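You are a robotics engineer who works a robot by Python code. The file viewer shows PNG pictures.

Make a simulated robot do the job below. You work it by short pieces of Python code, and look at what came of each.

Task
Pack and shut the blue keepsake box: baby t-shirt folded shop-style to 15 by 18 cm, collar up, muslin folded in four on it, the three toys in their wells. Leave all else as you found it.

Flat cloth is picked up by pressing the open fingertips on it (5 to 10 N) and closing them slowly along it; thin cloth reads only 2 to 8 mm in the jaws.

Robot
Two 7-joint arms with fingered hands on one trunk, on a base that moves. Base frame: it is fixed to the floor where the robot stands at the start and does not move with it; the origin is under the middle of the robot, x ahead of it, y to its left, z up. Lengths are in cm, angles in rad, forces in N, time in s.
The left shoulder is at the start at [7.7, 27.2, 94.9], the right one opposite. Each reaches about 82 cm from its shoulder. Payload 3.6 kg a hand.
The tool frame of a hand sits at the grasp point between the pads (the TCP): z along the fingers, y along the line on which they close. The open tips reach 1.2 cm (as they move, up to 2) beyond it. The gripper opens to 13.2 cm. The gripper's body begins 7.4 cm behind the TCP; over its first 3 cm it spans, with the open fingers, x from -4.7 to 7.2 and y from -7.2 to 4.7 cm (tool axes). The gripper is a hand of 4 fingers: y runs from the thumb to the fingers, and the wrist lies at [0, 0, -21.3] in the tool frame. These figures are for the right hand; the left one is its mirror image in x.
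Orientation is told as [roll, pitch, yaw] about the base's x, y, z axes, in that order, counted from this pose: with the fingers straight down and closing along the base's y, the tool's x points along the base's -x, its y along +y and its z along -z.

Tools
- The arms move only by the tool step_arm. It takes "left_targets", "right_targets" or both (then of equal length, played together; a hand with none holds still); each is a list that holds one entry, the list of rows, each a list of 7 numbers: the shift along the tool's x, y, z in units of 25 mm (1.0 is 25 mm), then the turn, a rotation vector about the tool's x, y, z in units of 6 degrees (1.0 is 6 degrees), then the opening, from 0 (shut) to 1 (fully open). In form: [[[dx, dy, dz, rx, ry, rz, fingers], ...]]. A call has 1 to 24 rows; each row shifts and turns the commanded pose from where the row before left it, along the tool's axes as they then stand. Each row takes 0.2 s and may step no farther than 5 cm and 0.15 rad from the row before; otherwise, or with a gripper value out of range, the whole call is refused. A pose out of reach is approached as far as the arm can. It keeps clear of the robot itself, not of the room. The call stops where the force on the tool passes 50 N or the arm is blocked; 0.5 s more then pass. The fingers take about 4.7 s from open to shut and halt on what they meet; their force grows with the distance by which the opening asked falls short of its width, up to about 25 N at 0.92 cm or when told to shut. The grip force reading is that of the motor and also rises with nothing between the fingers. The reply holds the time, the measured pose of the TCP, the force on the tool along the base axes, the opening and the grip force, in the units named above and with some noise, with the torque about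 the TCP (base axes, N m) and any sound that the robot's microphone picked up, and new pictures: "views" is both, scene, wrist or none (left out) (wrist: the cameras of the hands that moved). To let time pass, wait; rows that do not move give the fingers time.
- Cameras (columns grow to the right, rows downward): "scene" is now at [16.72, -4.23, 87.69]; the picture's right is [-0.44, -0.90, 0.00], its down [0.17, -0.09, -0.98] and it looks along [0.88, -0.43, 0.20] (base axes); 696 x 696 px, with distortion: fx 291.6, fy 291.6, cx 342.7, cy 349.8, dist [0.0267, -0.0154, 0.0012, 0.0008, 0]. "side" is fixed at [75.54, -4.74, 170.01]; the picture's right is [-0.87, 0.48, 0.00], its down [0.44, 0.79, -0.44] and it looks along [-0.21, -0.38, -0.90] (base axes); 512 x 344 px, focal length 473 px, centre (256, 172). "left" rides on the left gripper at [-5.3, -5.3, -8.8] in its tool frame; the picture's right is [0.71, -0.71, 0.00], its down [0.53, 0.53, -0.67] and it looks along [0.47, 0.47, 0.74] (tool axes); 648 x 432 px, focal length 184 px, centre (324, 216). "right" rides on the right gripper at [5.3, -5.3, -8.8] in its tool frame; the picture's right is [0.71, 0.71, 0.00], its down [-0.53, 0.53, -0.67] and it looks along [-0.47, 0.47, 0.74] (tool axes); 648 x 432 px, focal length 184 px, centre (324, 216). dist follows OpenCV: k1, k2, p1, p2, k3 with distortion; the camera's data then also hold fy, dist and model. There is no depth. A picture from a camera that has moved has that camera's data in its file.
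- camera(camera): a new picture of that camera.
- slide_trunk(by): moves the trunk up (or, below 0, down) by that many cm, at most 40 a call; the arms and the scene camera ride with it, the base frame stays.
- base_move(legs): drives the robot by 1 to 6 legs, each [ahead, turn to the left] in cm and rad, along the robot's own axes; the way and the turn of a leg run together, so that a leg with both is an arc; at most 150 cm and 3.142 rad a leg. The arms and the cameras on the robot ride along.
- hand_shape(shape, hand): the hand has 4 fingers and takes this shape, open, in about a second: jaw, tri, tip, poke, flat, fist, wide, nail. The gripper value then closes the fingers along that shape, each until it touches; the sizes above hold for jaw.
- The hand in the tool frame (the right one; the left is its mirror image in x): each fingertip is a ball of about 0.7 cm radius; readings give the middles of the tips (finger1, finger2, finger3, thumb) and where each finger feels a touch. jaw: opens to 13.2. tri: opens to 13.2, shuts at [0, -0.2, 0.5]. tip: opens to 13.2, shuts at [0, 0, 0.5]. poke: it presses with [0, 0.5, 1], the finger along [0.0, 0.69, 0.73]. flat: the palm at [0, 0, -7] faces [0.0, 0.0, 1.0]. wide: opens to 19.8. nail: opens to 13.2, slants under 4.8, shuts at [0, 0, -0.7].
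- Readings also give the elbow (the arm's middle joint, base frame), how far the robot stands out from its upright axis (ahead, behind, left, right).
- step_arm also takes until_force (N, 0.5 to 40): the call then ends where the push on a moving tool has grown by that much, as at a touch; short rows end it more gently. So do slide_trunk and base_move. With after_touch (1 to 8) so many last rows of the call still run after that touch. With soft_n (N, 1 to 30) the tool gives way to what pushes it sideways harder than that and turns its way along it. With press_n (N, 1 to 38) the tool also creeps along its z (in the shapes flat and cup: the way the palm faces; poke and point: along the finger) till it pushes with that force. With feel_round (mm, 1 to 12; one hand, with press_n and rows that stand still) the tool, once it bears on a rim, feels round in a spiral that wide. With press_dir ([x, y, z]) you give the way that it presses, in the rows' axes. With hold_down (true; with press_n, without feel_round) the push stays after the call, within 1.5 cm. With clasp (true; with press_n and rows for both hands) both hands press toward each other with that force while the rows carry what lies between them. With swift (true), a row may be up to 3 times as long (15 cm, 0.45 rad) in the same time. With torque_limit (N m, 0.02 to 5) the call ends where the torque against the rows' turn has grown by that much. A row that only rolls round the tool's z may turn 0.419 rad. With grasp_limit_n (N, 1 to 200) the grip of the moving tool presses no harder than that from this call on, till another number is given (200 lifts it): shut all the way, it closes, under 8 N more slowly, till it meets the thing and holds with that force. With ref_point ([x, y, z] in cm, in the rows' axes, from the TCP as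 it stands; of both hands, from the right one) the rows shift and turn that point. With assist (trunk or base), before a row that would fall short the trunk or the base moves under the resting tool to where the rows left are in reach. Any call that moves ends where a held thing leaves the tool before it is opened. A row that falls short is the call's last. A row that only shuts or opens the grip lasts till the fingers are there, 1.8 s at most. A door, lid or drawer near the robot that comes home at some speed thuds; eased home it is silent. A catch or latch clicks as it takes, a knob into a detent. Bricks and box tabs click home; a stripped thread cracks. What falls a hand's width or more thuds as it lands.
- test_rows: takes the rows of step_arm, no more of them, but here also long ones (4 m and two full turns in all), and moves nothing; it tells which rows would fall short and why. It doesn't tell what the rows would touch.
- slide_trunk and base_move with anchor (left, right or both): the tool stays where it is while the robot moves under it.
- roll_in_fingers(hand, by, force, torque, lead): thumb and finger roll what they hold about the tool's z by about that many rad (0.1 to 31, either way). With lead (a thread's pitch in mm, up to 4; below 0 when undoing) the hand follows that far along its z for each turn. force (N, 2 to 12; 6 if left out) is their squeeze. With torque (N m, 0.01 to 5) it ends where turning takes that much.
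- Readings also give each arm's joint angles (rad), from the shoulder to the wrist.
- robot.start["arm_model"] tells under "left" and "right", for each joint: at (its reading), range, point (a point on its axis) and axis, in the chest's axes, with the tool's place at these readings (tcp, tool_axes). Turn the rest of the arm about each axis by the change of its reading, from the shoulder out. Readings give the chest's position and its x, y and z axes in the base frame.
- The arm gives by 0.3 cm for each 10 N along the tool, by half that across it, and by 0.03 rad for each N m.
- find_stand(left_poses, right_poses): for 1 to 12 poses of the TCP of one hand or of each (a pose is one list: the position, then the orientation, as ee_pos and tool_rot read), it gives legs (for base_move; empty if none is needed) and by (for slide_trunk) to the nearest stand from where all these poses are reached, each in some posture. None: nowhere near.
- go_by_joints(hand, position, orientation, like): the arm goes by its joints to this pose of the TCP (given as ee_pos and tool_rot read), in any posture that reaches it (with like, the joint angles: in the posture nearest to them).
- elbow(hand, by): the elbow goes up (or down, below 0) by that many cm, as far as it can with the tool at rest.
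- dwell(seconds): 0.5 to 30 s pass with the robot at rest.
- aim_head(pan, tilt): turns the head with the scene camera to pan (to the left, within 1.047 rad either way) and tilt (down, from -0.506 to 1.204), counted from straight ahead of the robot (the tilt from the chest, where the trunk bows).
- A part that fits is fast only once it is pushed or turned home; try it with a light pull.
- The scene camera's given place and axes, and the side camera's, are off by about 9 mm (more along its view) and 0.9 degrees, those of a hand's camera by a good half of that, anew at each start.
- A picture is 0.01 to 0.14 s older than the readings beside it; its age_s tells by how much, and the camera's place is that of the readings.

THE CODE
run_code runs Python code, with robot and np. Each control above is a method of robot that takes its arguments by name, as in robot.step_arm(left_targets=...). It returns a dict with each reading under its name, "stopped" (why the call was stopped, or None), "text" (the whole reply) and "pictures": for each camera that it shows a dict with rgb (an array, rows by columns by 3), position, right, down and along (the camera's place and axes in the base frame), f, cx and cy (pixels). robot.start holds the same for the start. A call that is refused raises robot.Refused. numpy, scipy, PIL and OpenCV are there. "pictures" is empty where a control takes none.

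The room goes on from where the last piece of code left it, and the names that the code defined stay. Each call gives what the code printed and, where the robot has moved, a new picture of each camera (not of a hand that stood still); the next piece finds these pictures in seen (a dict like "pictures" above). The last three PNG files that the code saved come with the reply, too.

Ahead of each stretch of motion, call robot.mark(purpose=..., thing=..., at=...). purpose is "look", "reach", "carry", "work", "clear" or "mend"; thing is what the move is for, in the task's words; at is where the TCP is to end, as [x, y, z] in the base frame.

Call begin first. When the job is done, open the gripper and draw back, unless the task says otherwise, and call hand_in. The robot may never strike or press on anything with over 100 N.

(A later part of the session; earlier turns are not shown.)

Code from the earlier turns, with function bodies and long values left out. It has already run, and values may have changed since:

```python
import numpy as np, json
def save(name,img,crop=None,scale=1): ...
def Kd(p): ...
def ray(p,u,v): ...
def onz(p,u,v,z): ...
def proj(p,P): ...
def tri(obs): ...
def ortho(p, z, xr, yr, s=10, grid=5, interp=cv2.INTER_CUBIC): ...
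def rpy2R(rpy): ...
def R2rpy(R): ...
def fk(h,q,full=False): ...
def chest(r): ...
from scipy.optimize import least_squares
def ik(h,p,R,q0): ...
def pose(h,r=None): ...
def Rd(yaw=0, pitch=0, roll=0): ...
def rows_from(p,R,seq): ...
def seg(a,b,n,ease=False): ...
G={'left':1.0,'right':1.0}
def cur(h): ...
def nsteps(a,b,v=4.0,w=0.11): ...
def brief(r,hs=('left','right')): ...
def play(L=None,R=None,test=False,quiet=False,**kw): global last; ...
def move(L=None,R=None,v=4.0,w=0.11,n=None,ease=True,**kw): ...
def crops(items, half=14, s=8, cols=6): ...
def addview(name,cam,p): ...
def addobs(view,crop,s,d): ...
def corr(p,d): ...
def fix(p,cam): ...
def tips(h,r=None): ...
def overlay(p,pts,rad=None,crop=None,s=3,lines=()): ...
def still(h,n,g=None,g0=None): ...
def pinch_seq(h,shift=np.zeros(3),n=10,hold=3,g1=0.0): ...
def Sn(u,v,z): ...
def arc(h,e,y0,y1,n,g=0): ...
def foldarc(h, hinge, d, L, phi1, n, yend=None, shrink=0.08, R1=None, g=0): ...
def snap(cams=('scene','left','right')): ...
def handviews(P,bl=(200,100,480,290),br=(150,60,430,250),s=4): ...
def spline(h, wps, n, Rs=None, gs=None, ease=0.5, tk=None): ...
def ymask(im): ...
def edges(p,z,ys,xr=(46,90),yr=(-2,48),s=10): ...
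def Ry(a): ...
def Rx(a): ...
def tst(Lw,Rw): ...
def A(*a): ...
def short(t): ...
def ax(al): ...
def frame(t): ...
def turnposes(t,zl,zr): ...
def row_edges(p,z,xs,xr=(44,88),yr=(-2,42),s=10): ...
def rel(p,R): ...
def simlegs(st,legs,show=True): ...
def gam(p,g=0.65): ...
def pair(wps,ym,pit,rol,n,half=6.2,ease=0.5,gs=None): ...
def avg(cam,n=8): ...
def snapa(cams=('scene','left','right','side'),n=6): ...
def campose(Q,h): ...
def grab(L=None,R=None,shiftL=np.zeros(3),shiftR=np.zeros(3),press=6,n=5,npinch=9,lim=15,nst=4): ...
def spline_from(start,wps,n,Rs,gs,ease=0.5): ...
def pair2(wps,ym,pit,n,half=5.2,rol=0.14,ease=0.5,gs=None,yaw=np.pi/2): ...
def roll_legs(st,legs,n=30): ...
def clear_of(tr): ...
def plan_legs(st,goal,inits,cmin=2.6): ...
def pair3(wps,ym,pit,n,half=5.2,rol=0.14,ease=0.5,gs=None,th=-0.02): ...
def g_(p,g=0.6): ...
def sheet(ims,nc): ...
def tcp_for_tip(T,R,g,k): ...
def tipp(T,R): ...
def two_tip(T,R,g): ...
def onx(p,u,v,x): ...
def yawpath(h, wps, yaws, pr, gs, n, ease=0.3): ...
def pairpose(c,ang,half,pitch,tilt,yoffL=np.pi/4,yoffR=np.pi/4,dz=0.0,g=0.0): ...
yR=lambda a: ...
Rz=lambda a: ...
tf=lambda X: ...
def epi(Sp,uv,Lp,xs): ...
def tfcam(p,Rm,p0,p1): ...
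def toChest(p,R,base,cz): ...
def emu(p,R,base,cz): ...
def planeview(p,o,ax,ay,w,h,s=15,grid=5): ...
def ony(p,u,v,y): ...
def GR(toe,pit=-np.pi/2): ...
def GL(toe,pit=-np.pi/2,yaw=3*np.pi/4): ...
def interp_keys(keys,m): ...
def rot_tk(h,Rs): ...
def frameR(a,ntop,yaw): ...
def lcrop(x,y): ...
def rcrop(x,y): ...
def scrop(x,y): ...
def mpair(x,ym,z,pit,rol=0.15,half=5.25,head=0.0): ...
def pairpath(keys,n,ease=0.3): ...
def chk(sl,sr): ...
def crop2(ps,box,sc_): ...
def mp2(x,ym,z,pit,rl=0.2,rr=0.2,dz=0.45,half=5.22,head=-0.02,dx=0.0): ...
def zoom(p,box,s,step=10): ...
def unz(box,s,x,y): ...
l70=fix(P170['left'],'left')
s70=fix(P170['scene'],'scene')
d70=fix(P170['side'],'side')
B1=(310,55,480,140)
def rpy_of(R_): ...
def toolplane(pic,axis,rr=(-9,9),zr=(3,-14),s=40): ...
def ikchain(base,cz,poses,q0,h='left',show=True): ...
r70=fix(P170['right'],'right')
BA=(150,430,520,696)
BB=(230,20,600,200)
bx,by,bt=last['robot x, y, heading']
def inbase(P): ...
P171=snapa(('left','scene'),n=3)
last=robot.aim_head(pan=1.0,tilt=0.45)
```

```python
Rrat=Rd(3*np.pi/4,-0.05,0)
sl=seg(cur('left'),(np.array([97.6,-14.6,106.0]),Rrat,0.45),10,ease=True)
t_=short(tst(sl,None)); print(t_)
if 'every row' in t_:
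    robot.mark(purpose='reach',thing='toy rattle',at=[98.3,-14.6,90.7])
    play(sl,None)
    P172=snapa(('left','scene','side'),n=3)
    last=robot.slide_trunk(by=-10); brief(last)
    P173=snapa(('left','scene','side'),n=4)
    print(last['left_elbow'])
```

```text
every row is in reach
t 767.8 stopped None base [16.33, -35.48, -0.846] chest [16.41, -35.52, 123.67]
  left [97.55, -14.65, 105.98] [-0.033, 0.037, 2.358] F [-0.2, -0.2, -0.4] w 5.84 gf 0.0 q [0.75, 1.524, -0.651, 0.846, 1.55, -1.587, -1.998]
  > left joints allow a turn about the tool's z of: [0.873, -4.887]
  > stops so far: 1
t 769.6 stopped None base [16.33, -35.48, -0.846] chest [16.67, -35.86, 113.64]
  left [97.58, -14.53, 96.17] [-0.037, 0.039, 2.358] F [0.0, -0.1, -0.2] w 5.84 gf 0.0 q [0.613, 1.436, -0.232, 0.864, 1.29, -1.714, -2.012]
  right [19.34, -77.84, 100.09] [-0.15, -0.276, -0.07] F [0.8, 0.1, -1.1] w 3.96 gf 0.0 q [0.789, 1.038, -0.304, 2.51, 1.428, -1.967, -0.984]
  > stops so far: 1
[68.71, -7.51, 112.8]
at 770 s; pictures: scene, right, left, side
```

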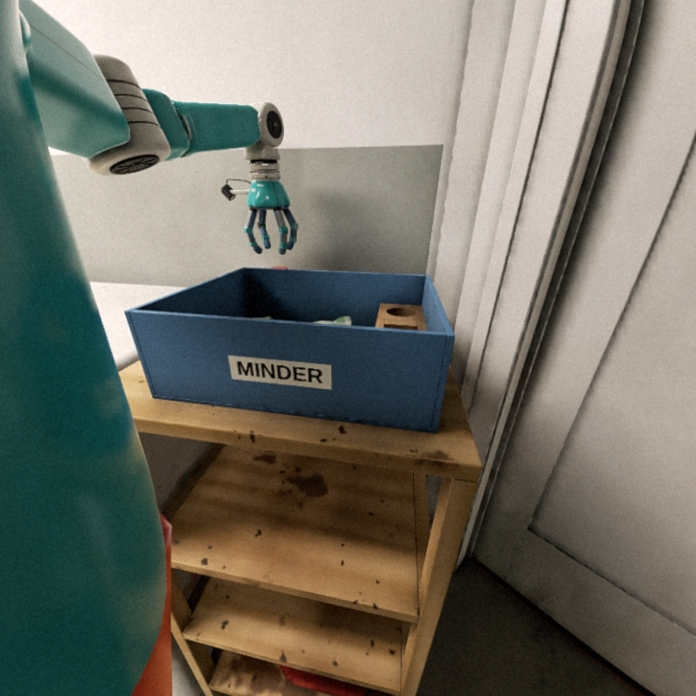

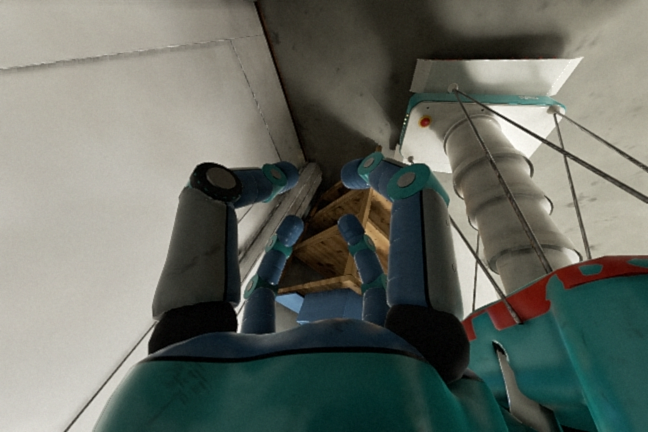

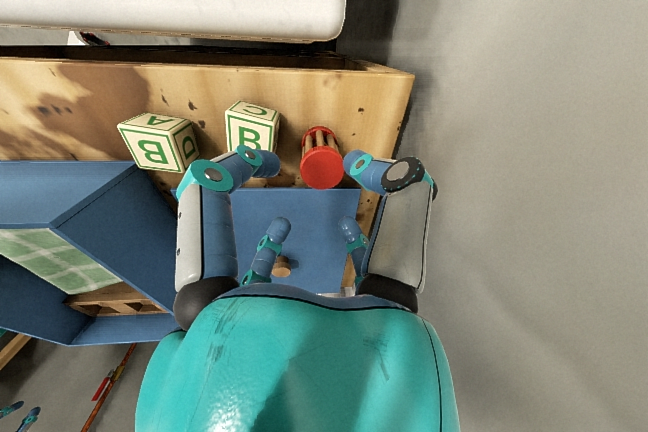

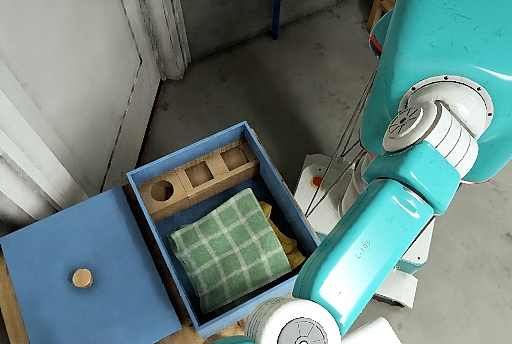

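```python
l72=fix(P172['left'],'left'); l73=fix(P173['left'],'left'); l71=fix(P171['left'],'left')
save('a',zoom(P173['left'],(210,90,400,260),6))
save('b',zoom(P172['left'],(230,70,380,230),6))
```

```text
at 770 s; pictures: a.png, b.png
```

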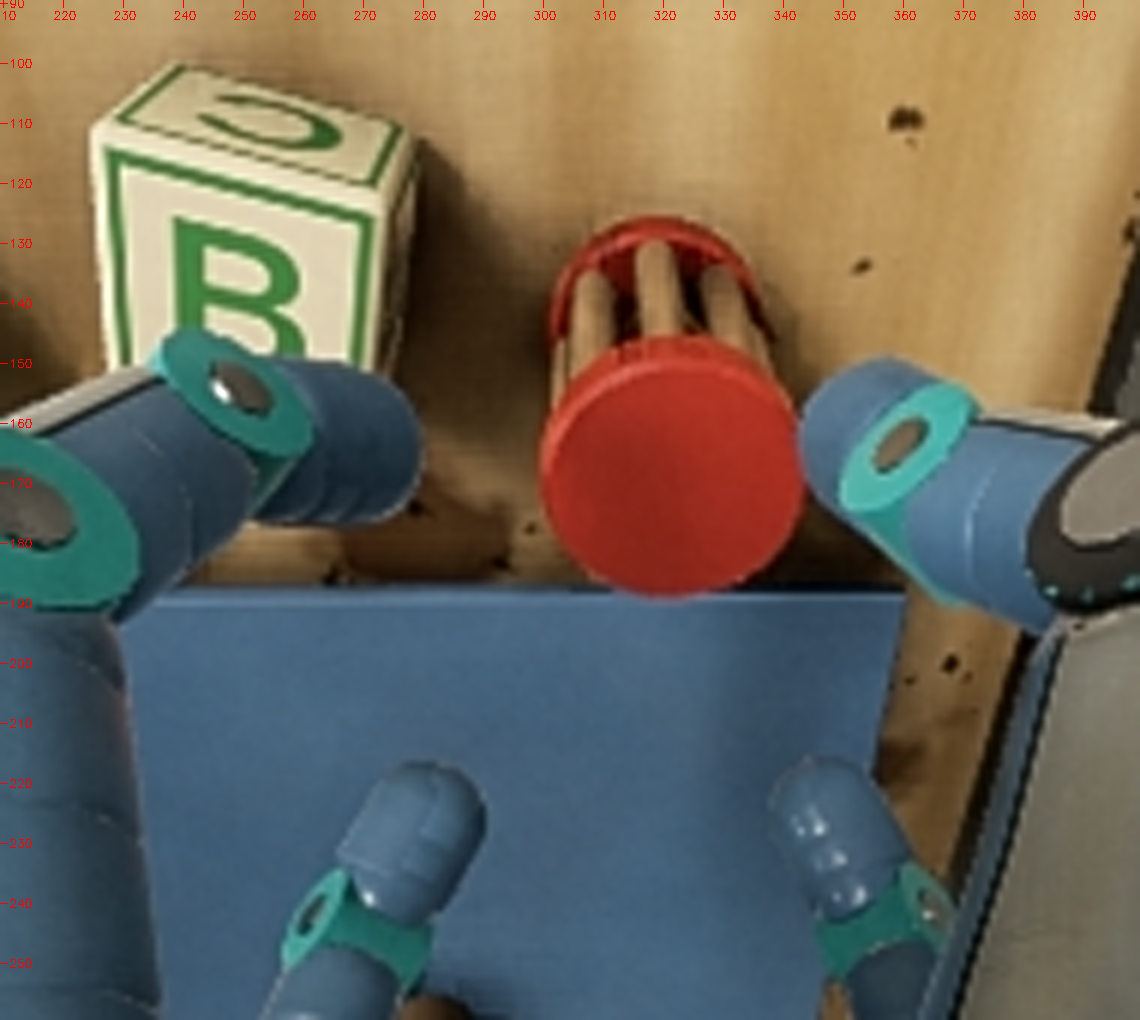

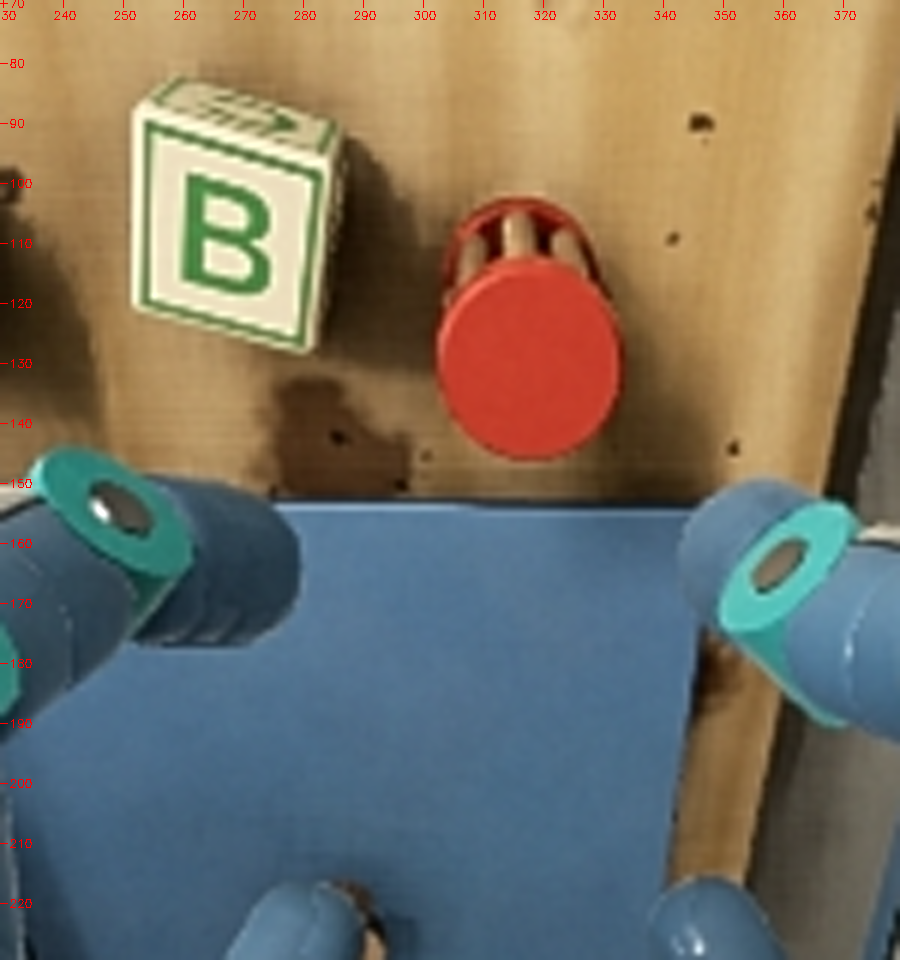

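```python
BA=(210,90,400,260); BB=(230,70,380,230)
obs=[(l73,[unz(BA,6,*q) for q in [(541,478),(560,545),(610,587),(672,599),(740,580),(787,535),(804,478)]],'top'),
     (l73,[unz(BA,6,*q) for q in [(590,365),(630,342),(675,335),(725,345),(765,375)]],'low'),
     (l72,[unz(BB,6,*q) for q in [(438,365),(458,425),(495,453),(535,461),(580,445),(612,405),(623,362)]],'top'),
     (l72,[unz(BB,6,*q) for q in [(465,280),(528,257),(590,283)]],'low'),
     (l70,[unz(B1,8,*q) for q in [(1075,587),(1140,567),(1200,520),(1245,450),(1255,400)]],'top'),
     (l70,[unz(B1,8,*q) for q in [(1020,410),(1080,350),(1150,320),(990,480)]],'low'),
     (l73,[unz(BA,6,*q) for q in [(570,265),(610,228),(660,215),(715,232),(755,275)]],'foot'),
     (l72,[unz(BB,6,*q) for q in [(460,225),(518,196),(575,222)]],'foot')]
def res(v):
    cx,cy,r,zt,zl,zf=v; o=[]
    for pic,pts,kind in obs:
        z={'top':zt,'low':zl,'foot':zf}[kind]
        for u_,v_ in pts:
            P=onz(pic,u_,v_,z); o.append(np.hypot(P[0]-cx,P[1]-cy)-r)
    return o
s_=least_squares(res,[98.3,-14.6,1.9,90.6,89.9,84.8]); print(s_.x.round(2),np.abs(s_.fun).max().round(2),np.std(s_.fun).round(3))
T_=tips('left'); print(proj(l73,T_).round(1))
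print([np.round(unz(BA,6,*q),1) for q in [(340,440),(430,818),(828,815),(882,440)]])
```

```text
[ 98.34 -14.82   1.99  90.75  89.88  84.66] 0.27 0.117
[[270.5 166.7]
 [281.8 225.9]
 [346.1 224.7]
 [355.2 166.4]]
[array([266.2, 162.8]), array([281.2, 225.8]), array([347.5, 225.3]), array([356.5, 162.8])]
at 770 s; pictures: none, as the robot has not moved
```

```python
Rrat=Rd(3*np.pi/4,-0.03,0)
pg=np.array([98.33,-14.8,90.8])
sl=spline('left',[[98.25,-14.75,93.2],pg],8,Rs=[Rrat,Rrat],gs=[0.43,0.38],ease=0.6)
t_=short(tst(sl,None)); print(t_)
if 'every row' in t_:
    play(sl,None,grasp_limit_n=8)
    P174=snapa(('left',),n=2)
    p_,R_,_=cur('left')
    play([(pg,Rrat,g) for g in (0.3,0.2,0.0,0.0,0.0)],None,grasp_limit_n=8)
    print([l for l in last['text'].split('\n') if 'left_fingertips' in l or 'touch' in l])
    P175=snapa(('left',),n=3)
    save('a',crop2([P174['left'],P175['left']],(220,120,420,290),3.5))
```

```text
every row is in reach
t 771.5 stopped None base [16.33, -35.48, -0.846] chest [16.71, -35.89, 113.63]
  left [98.35, -14.84, 90.62] [-0.024, 0.019, 2.358] F [0.0, -0.4, -0.2] w 4.84 gf 0.0 q [0.63, 1.34, -0.276, 0.747, 1.239, -1.632, -2.068]
  > left joints allow a turn about the tool's z of: [0.873, -5.236]
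  > stops so far: 1
t 773.0 stopped None base [16.33, -35.48, -0.846] chest [16.71, -35.88, 113.63]
  left [98.32, -14.85, 90.74] [-0.016, 0.019, 2.351] F [-0.1, -0.1, -0.3] w 3.66 gf 7.6 q [0.642, 1.339, -0.276, 0.733, 1.241, -1.639, -2.084]
  > left_mean force: [-0.14, -0.17, -0.28]
  > left_touch: [[-1.91, -0.08, 0.29], [0.07, 2.01, 0.4], [2.11, -0.08, 0.36], [0.02, -2.0, 0.26]]
  > right_mean force: [0.9, -0.08, -0.93]
  > left joints allow a turn about the tool's z of: [0.873, -5.236]
  > stops so far: 1
['left_fingertips: [[-2.33, 0.1, 0.51], [0.04, 2.39, 0.49], [2.36, -0.01, 0.5], [0.04, -2.37, 0.5]]', 'left_touch: [[-1.91, -0.08, 0.29], [0.07, 2.01, 0.4], [2.11, -0.08, 0.36], [0.02, -2.0, 0.26]]']
at 773 s; pictures: scene, left, side, a.png
```

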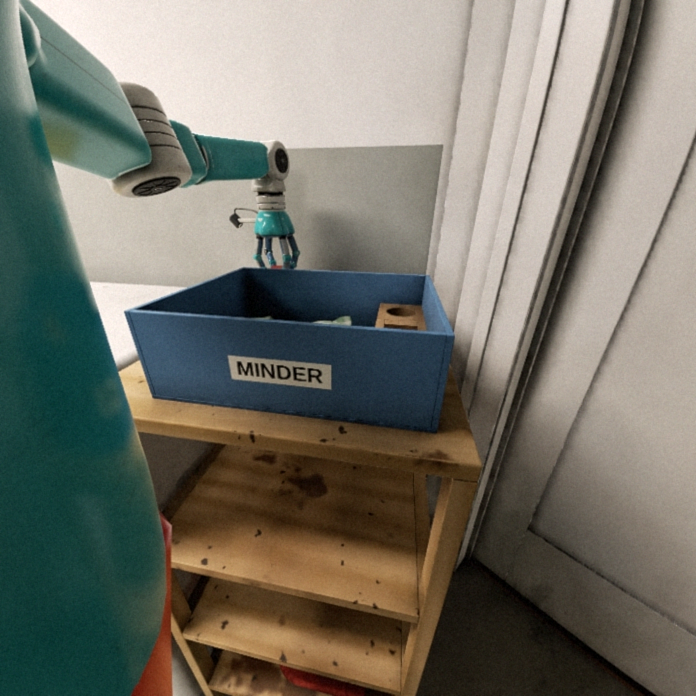

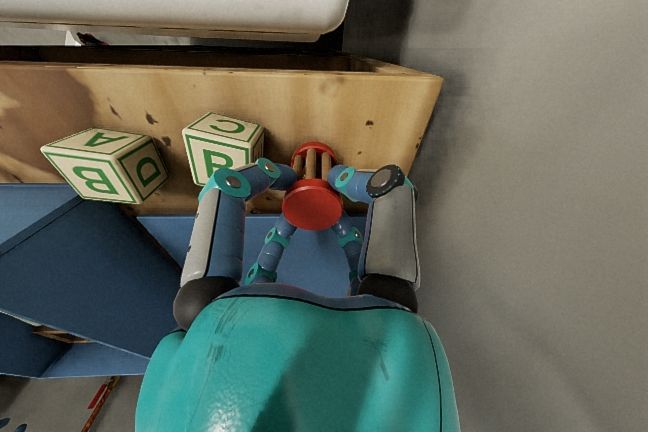

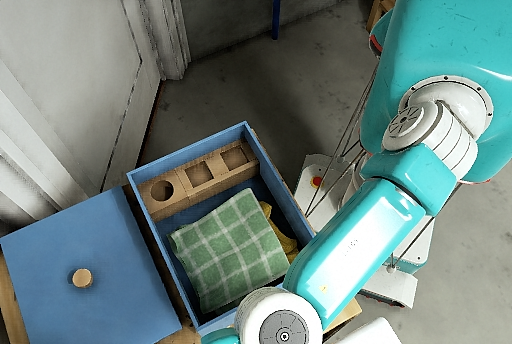

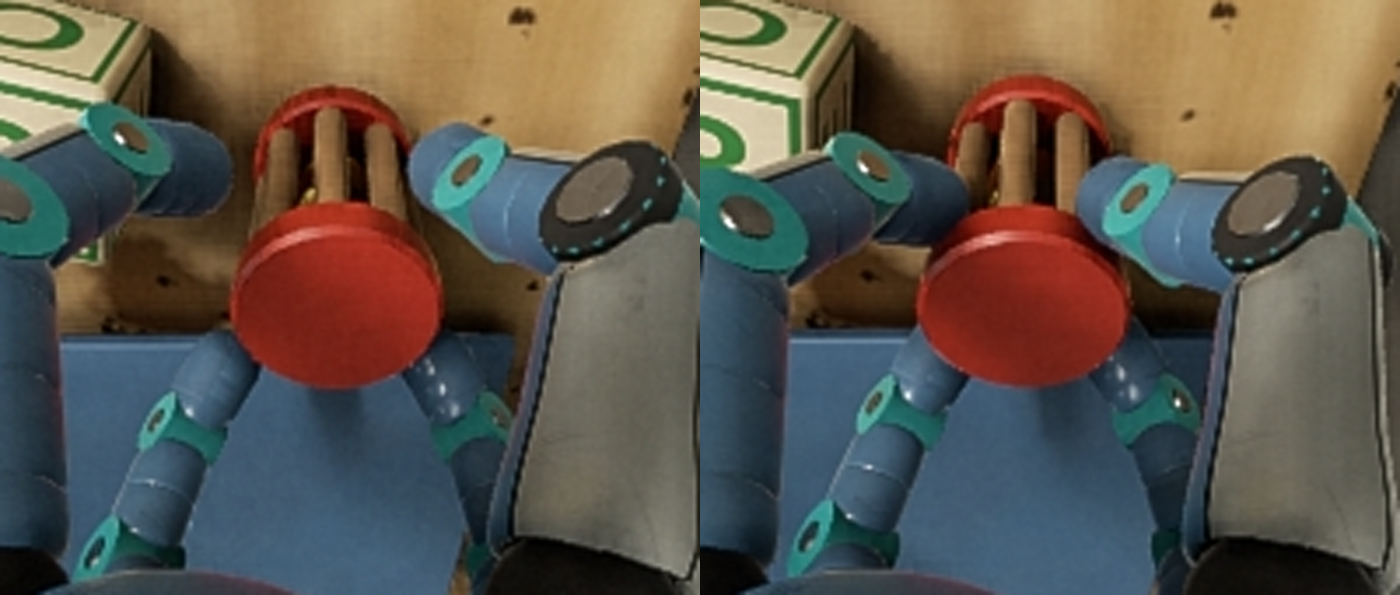

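```python
G['left']=0.0
Rv=Rd(3*np.pi/4,0,0)
sl=spline('left',[[98.0,-15.0,94.5],[93,-21,101.5],[80,-36,103.5],[74.0,-41.8,102.3],[73.3,-42.5,98.2]],22,Rs=[Rrat,Rd(3*np.pi/4,-0.06,0),Rd(3*np.pi/4,-0.06,0),Rd(3*np.pi/4,-0.02,0),Rv],tk=[3,7,13.5,18,22],ease=0.3)
rw=np.array(rows_from(*pose('left'),sl)); print((np.linalg.norm(rw[:,:3],axis=1)*2.5).round(1))
t_=short(tst(sl,None)); print(t_)
if 'every row' in t_:
    robot.mark(purpose='carry',thing='toy rattle',at=[73.3,-42.5,94])
    play(sl,None); print(last['left_elbow'],last['left_fingertips'],last.get('left_touch'))
    P176=snapa(('left','scene','side'),n=4)
    save('a',zoom(P176['left'],(230,90,400,260),6))
    save('b',zoom(P176['scene'],(350,210,470,340),8))
    save('c',zoom(P176['side'],(100,90,260,230),6))
```

```text
[0.8 1.  1.1 1.4 2.3 3.1 3.3 2.9 3.4 3.9 4.  3.8 3.2 2.7 2.6 2.1 1.3 0.7 0.8 1.  1.  1. ]
every row is in reach
t 777.9 stopped None base [16.33, -35.48, -0.846] chest [16.71, -35.89, 113.58]
  left [73.35, -42.6, 98.22] [-0.001, 0.003, 2.356] F [-0.2, -0.2, -0.6] w 3.64 gf 8.2 q [1.019, 1.347, -0.747, 1.871, 1.611, -1.737, -0.768]
  > left_touch: [[-1.88, -0.06, 0.39], [-0.09, 1.98, 0.38], [2.01, 0.01, 0.4], [0.0, -1.98, 0.26]]
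  > left joints allow a turn about the tool's z of: [2.094, -3.665]
  > stops so far: 1
[70.79, -14.07, 114.71] [[-2.33, 0.1, 0.51], [0.04, 2.39, 0.49], [2.36, -0.01, 0.5], [-0.03, -2.27, 0.54]] [[-1.88, -0.06, 0.39], [-0.09, 1.98, 0.38], [2.01, 0.01, 0.4], [0.0, -1.98, 0.26]]
at 778 s; pictures: scene, left, side, a.png, b.png, c.png
```

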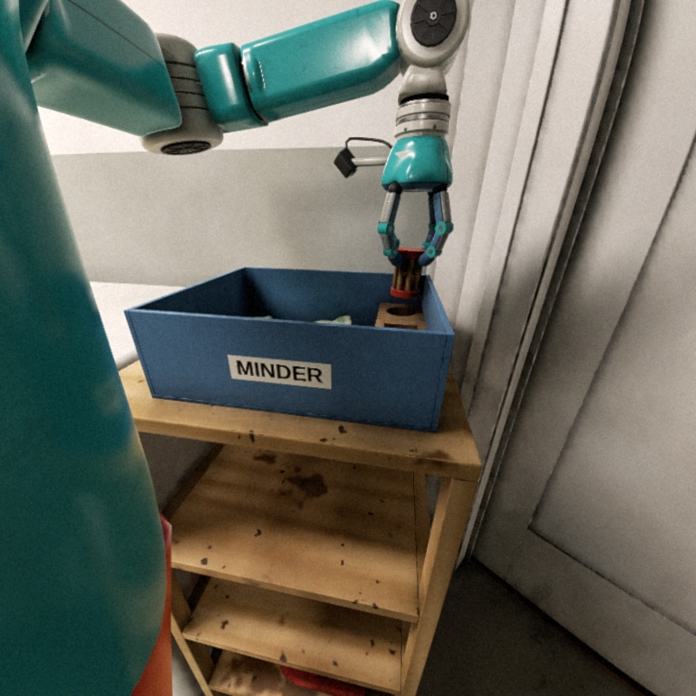

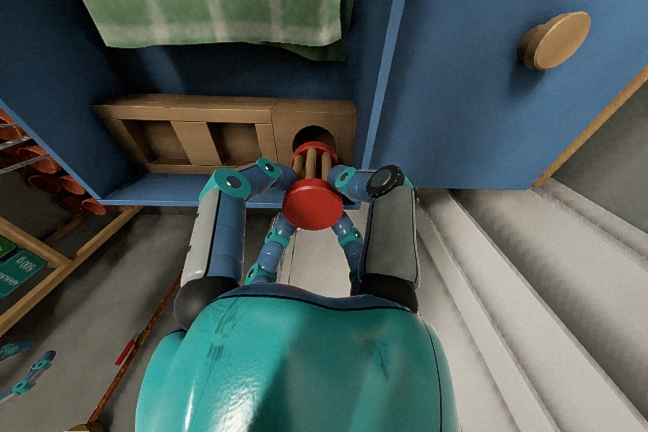

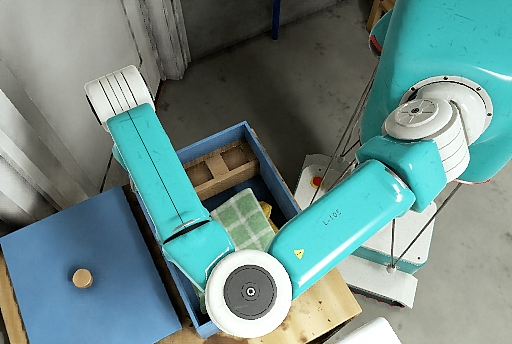

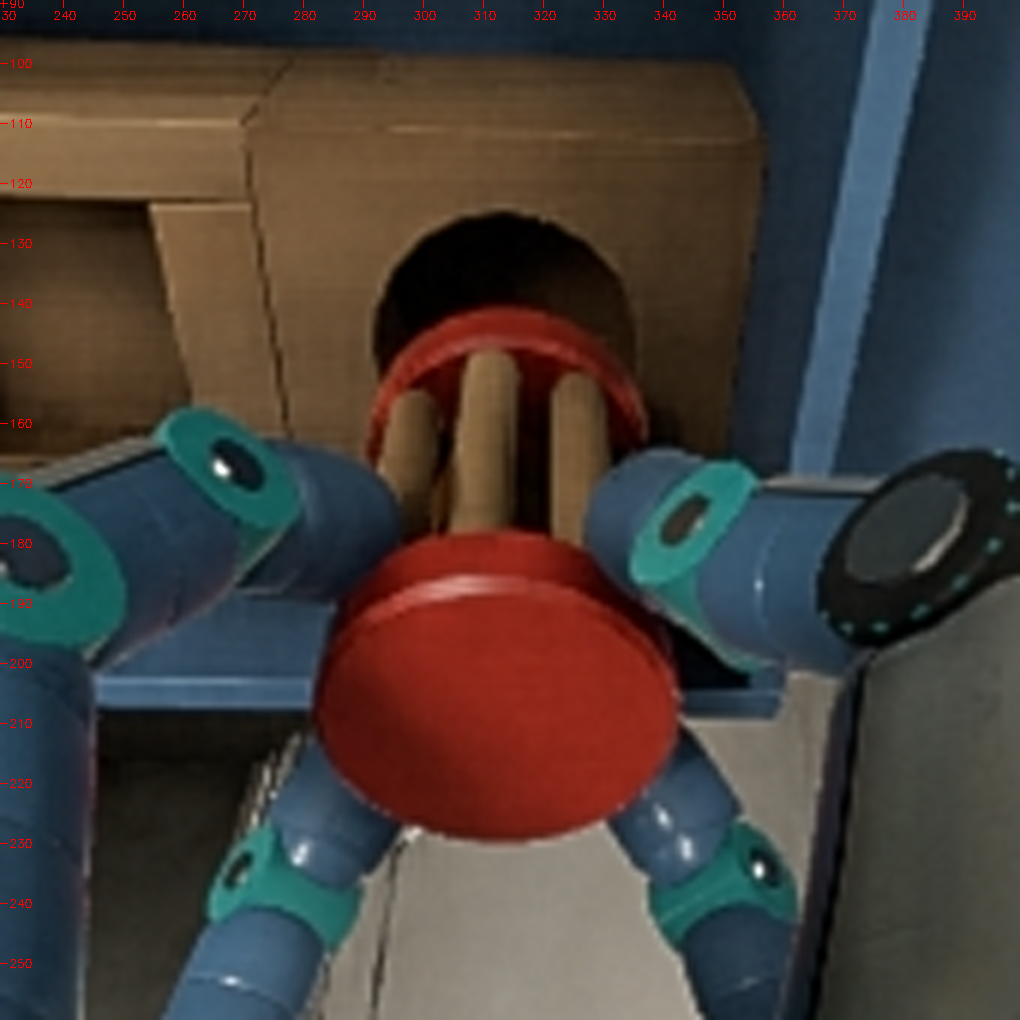

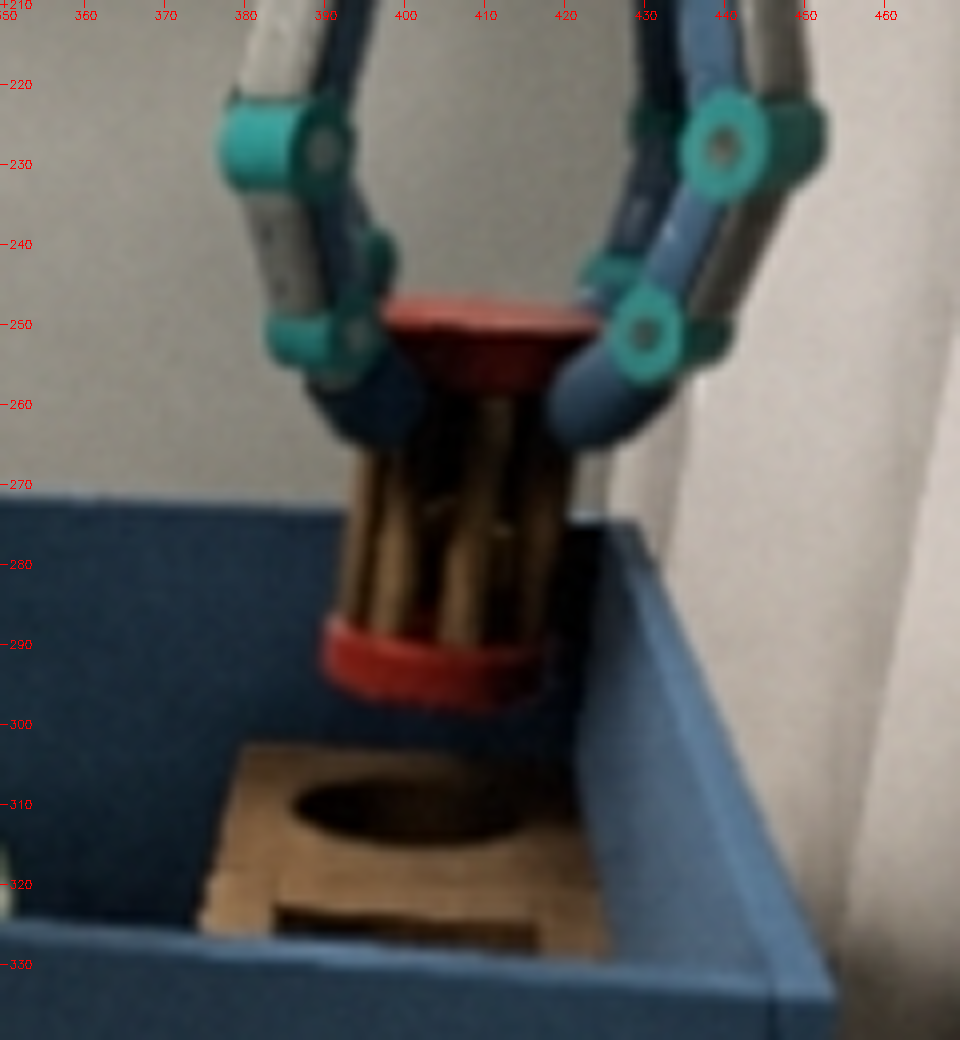

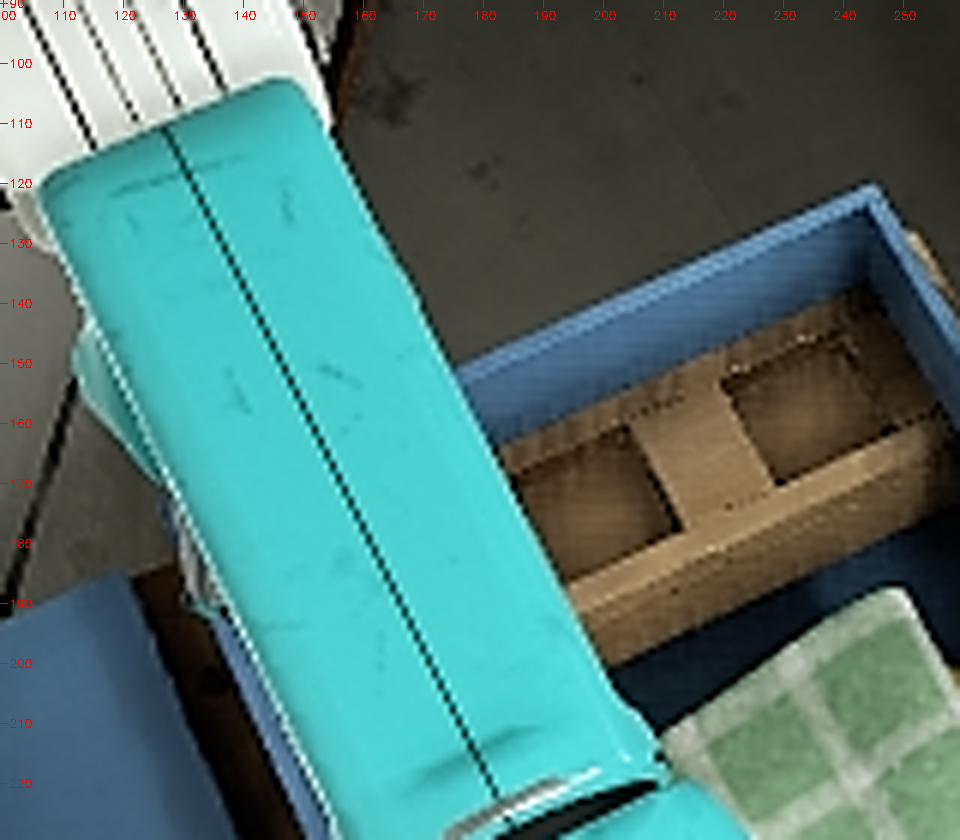

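```python
l76=fix(P176['left'],'left'); s76=fix(P176['scene'],'scene')
BA=(230,90,400,260); BB=(350,210,470,340)
def fitc(pic,pts,z,r=None):
    P=np.array([onz(pic,u_,v_,z)[:2] for u_,v_ in pts])
    if r is None:
        s_=least_squares(lambda v:np.hypot(P[:,0]-v[0],P[:,1]-v[1])-v[2],[*P.mean(0),2.0]); return s_.x.round(2),s_.fun.round(2)
    s_=least_squares(lambda v:np.hypot(P[:,0]-v[0],P[:,1]-v[1])-r,P.mean(0)+[0,-0.5]); return s_.x.round(2),s_.fun.round(2)
well=[unz(BA,6,*q) for q in [(375,340),(385,280),(430,232),(505,211),(570,228),(620,275),(638,340)]]
print('well hand',fitc(l76,well,90.05),fitc(l76,well,90.05,2.1))
foot=[unz(BA,6,*q) for q in [(385,385),(430,330),(505,305),(575,322),(625,375)]]
for z in (92.5,92.8,93.1): print(z,'foot',fitc(l76,foot,z),fitc(l76,foot,z,1.93))
cap=[unz(BA,6,*q) for q in [(313,710),(345,785),(410,828),(500,842),(590,825),(655,775),(680,700)]]
for z in (98.5,98.8): print(z,'cap',fitc(l76,cap,z))
for nme,q in [('well L',(292,806)),('well R',(537,814)),('foot L',(320,655)),('foot R',(548,672)),('foot bottom',(435,706)),('cap L',(383,315)),('cap top',(490,312)),('bar L',(357,455)),('bar R',(580,460)),('bar L2',(340,610)),('bar R2',(545,640))]:
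    print(nme,onx(s76,*unz(BB,8,*q),73.35 if nme!='foot bottom' else 71.5).round(2))
```

```text
well hand (array([ 73.13, -42.04,   2.16]), array([-0.01,  0.03, -0.01, -0.02,  0.  ,  0.02, -0.01])) (array([ 73.13, -41.96]), array([ 0.04,  0.05, -0.01, -0.03, -0.  ,  0.04,  0.05]))
92.5 foot (array([ 73.26, -42.34,   1.94]), array([ 0.01, -0.02,  0.  ,  0.02, -0.01])) (array([ 73.26, -42.32]), array([ 0.02, -0.02, -0.  ,  0.02, -0.  ]))
92.8 foot (array([ 73.27, -42.19,   1.91]), array([ 0.01, -0.02,  0.  ,  0.02, -0.01])) (array([ 73.28, -42.22]), array([ 0.  , -0.02,  0.01,  0.02, -0.02]))
93.1 foot (array([ 73.29, -42.04,   1.87]), array([ 0.01, -0.02,  0.  ,  0.02, -0.01])) (array([ 73.29, -42.12]), array([-0.01, -0.01,  0.02,  0.02, -0.04]))
98.5 cap (array([ 73.28, -42.74,   2.05]), array([-0.04,  0.03,  0.04, -0.03, -0.01, -0.01,  0.02]))
98.8 cap (array([ 73.3 , -42.48,   1.99]), array([-0.04,  0.03,  0.03, -0.03, -0.01, -0.01,  0.02]))
well L [ 73.35 -40.49  90.09]
well R [ 73.35 -44.87  90.19]
foot L [ 73.35 -40.78  92.91]
foot R [ 73.35 -44.75  92.79]
foot bottom [ 71.5  -42.75  92.6 ]
cap L [ 73.35 -41.35  98.67]
cap top [ 73.35 -43.09  98.76]
bar L [ 73.35 -41.13  96.39]
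bar R [ 73.35 -44.84  96.43]
bar L2 [ 73.35 -41.06  93.73]
bar R2 [ 73.35 -44.63  93.35]
at 778 s; pictures: none, as the robot has not moved
```

```python
Rin=Rd(3*np.pi/4,0,-0.045)
sl=spline('left',[[73.2,-42.2,96.6],[73.2,-42.2,94.9]],8,Rs=[Rin,Rin],tk=[4,8],ease=0.3)
play(sl,None,until_force=2.5)
P177=snapa(('left','scene'),n=3)
save('a',np.hstack([zoom(P177['left'],(250,110,380,240),6),zoom(P177['scene'],(350,230,480,360),6)]))
```

```text
t 780.0 stopped None base [16.33, -35.48, -0.846] chest [16.71, -35.89, 113.58]
  left [73.18, -42.15, 95.0] [0.033, 0.031, 2.354] F [-0.1, -0.2, -0.9] w 3.62 gf 8.1 q [0.918, 1.372, -0.742, 1.915, 1.573, -1.62, -0.78]
  > left_touch: [[-1.85, -0.02, 0.43], [-0.04, 2.0, 0.43], [1.95, 0.03, 0.46], [0.03, -1.88, 0.28]]
  > left joints allow a turn about the tool's z of: [2.094, -3.665]
  > stops so far: 1
at 780 s; pictures: scene, left, side, a.png
```

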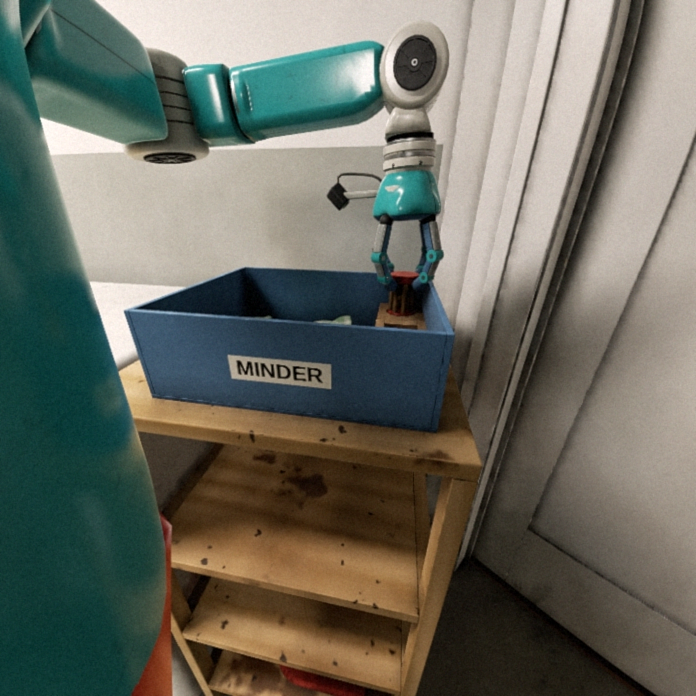

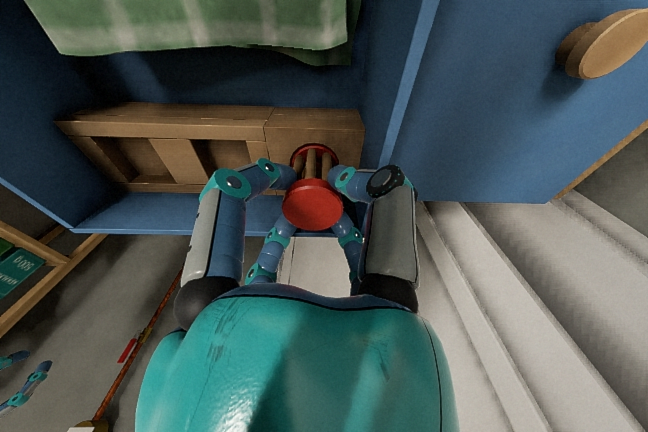

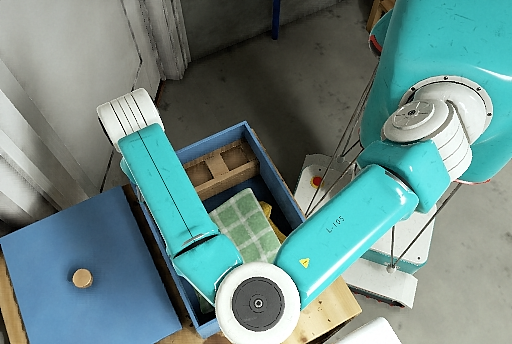

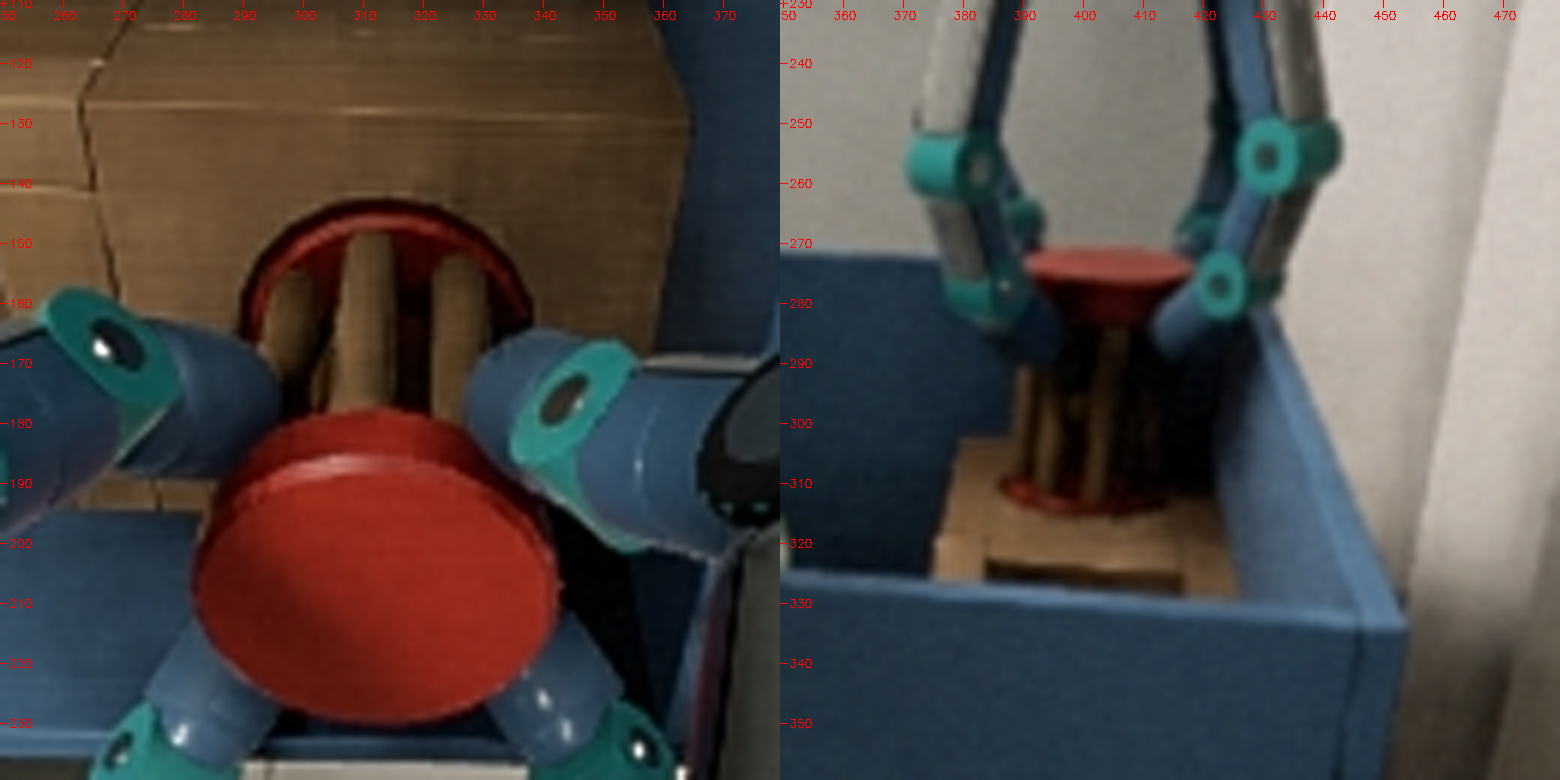

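```python
robot.mark(purpose='clear',thing='toy rattle',at=[73.2,-40,100])
p_,R_,_=cur('left')
play([(p_,R_,0.34),(p_,R_,0.36),(p_+[0,0,0.1],R_,0.36),(p_+[0,0.1,0.6],R_,0.36),(p_+[0,0.4,2.0],R_,0.36),(p_+[0.3,1.5,4.0],R_,0.36),(p_+[0.8,3.2,5.5],R_,0.36)],None)
P178=snapa(('left','scene'),n=3)
save('a',np.hstack([zoom(P178['left'],(250,110,380,240),6),zoom(P178['scene'],(350,230,480,360),6)]))
```

```text
t 782.6 stopped None base [16.33, -35.49, -0.846] chest [16.69, -35.86, 113.58]
  left [73.89, -38.88, 100.5] [0.033, 0.031, 2.356] F [-0.2, -0.4, -0.6] w 4.76 gf 0.1 q [0.941, 1.503, -0.658, 1.93, 1.703, -1.684, -0.838]
  > left joints allow a turn about the tool's z of: [2.094, -3.84]
  > stops so far: 1
at 783 s; pictures: scene, left, side, a.png
```

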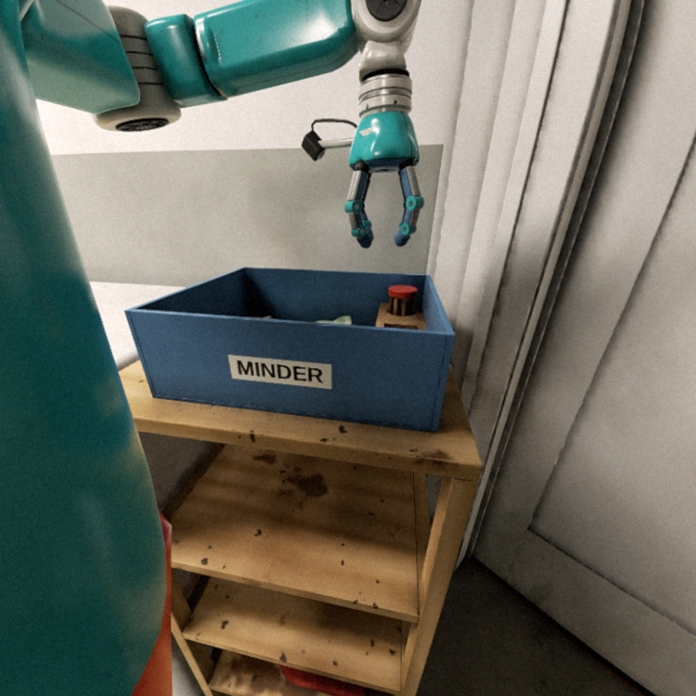

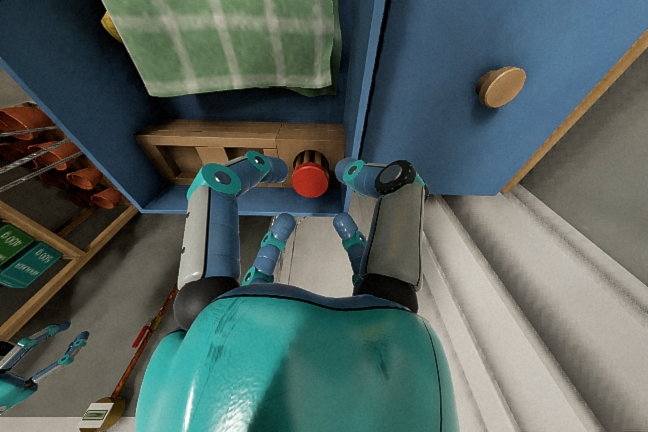

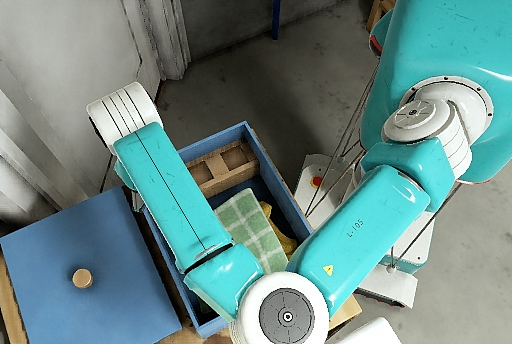

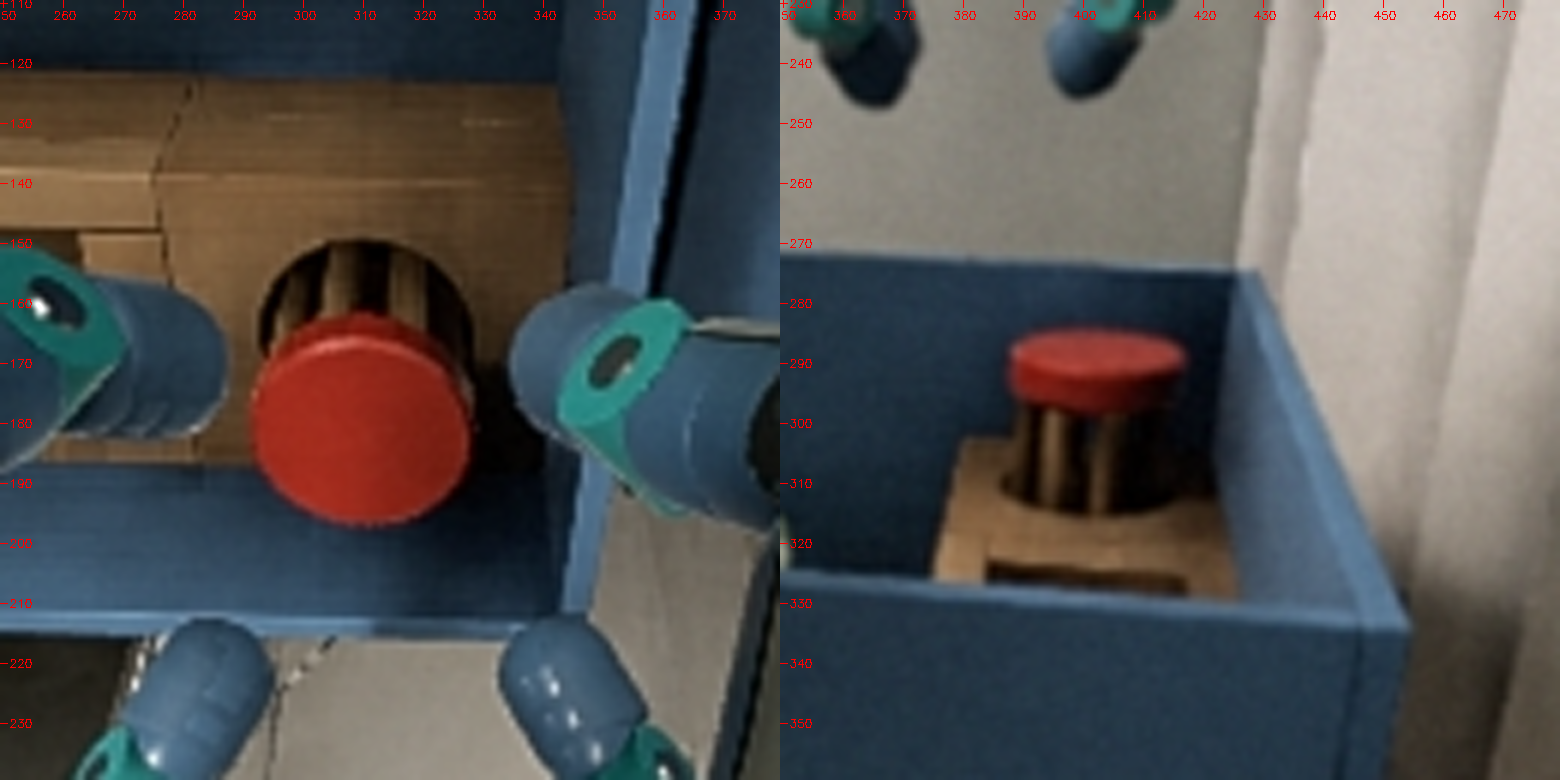

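```python
s78=fix(P178['scene'],'scene'); l78=fix(P178['left'],'left')
print('rattle top',onx(s78,*unz((350,230,480,360),6,1098-780,352),73.3).round(2),tri([(s78,*unz((350,230,480,360),6,1098-780,352)),(l78,*unz((250,110,380,240),6,362,436))]))
robot.mark(purpose='reach',thing='toy block',at=[83.3,-13.5,88.5])
last=robot.hand_shape(shape='tip',hand='left'); G['left']=1.0; brief(last,('left',)); print(last['left_fingertips'])
P179=snapa(('left','scene'),n=3)
save('a',zoom(P173['left'],(110,95,290,185),8))
save('b',zoom(P174['left'],(30,100,280,215),6))
```

```text
rattle top [ 73.3  -42.51  93.48] (array([ 73.17, -42.3 ,  93.37]), [0.24, 0.24])
t 783.5 stopped None base [16.33, -35.48, -0.846] chest [16.7, -35.88, 113.58]
  left [73.9, -38.93, 100.46] [0.033, 0.03, 2.356] F [-0.1, -0.3, -0.4] w 12.68 gf 0.1 q [0.942, 1.501, -0.658, 1.929, 1.703, -1.686, -0.836]
  > stops so far: 1
[[-9.22, 0.02, -0.57], [0.06, 7.15, 0.61], [9.32, -0.01, -0.69], [0.08, -7.21, 0.43]]
at 784 s; pictures: scene, left, side, a.png, b.png
```

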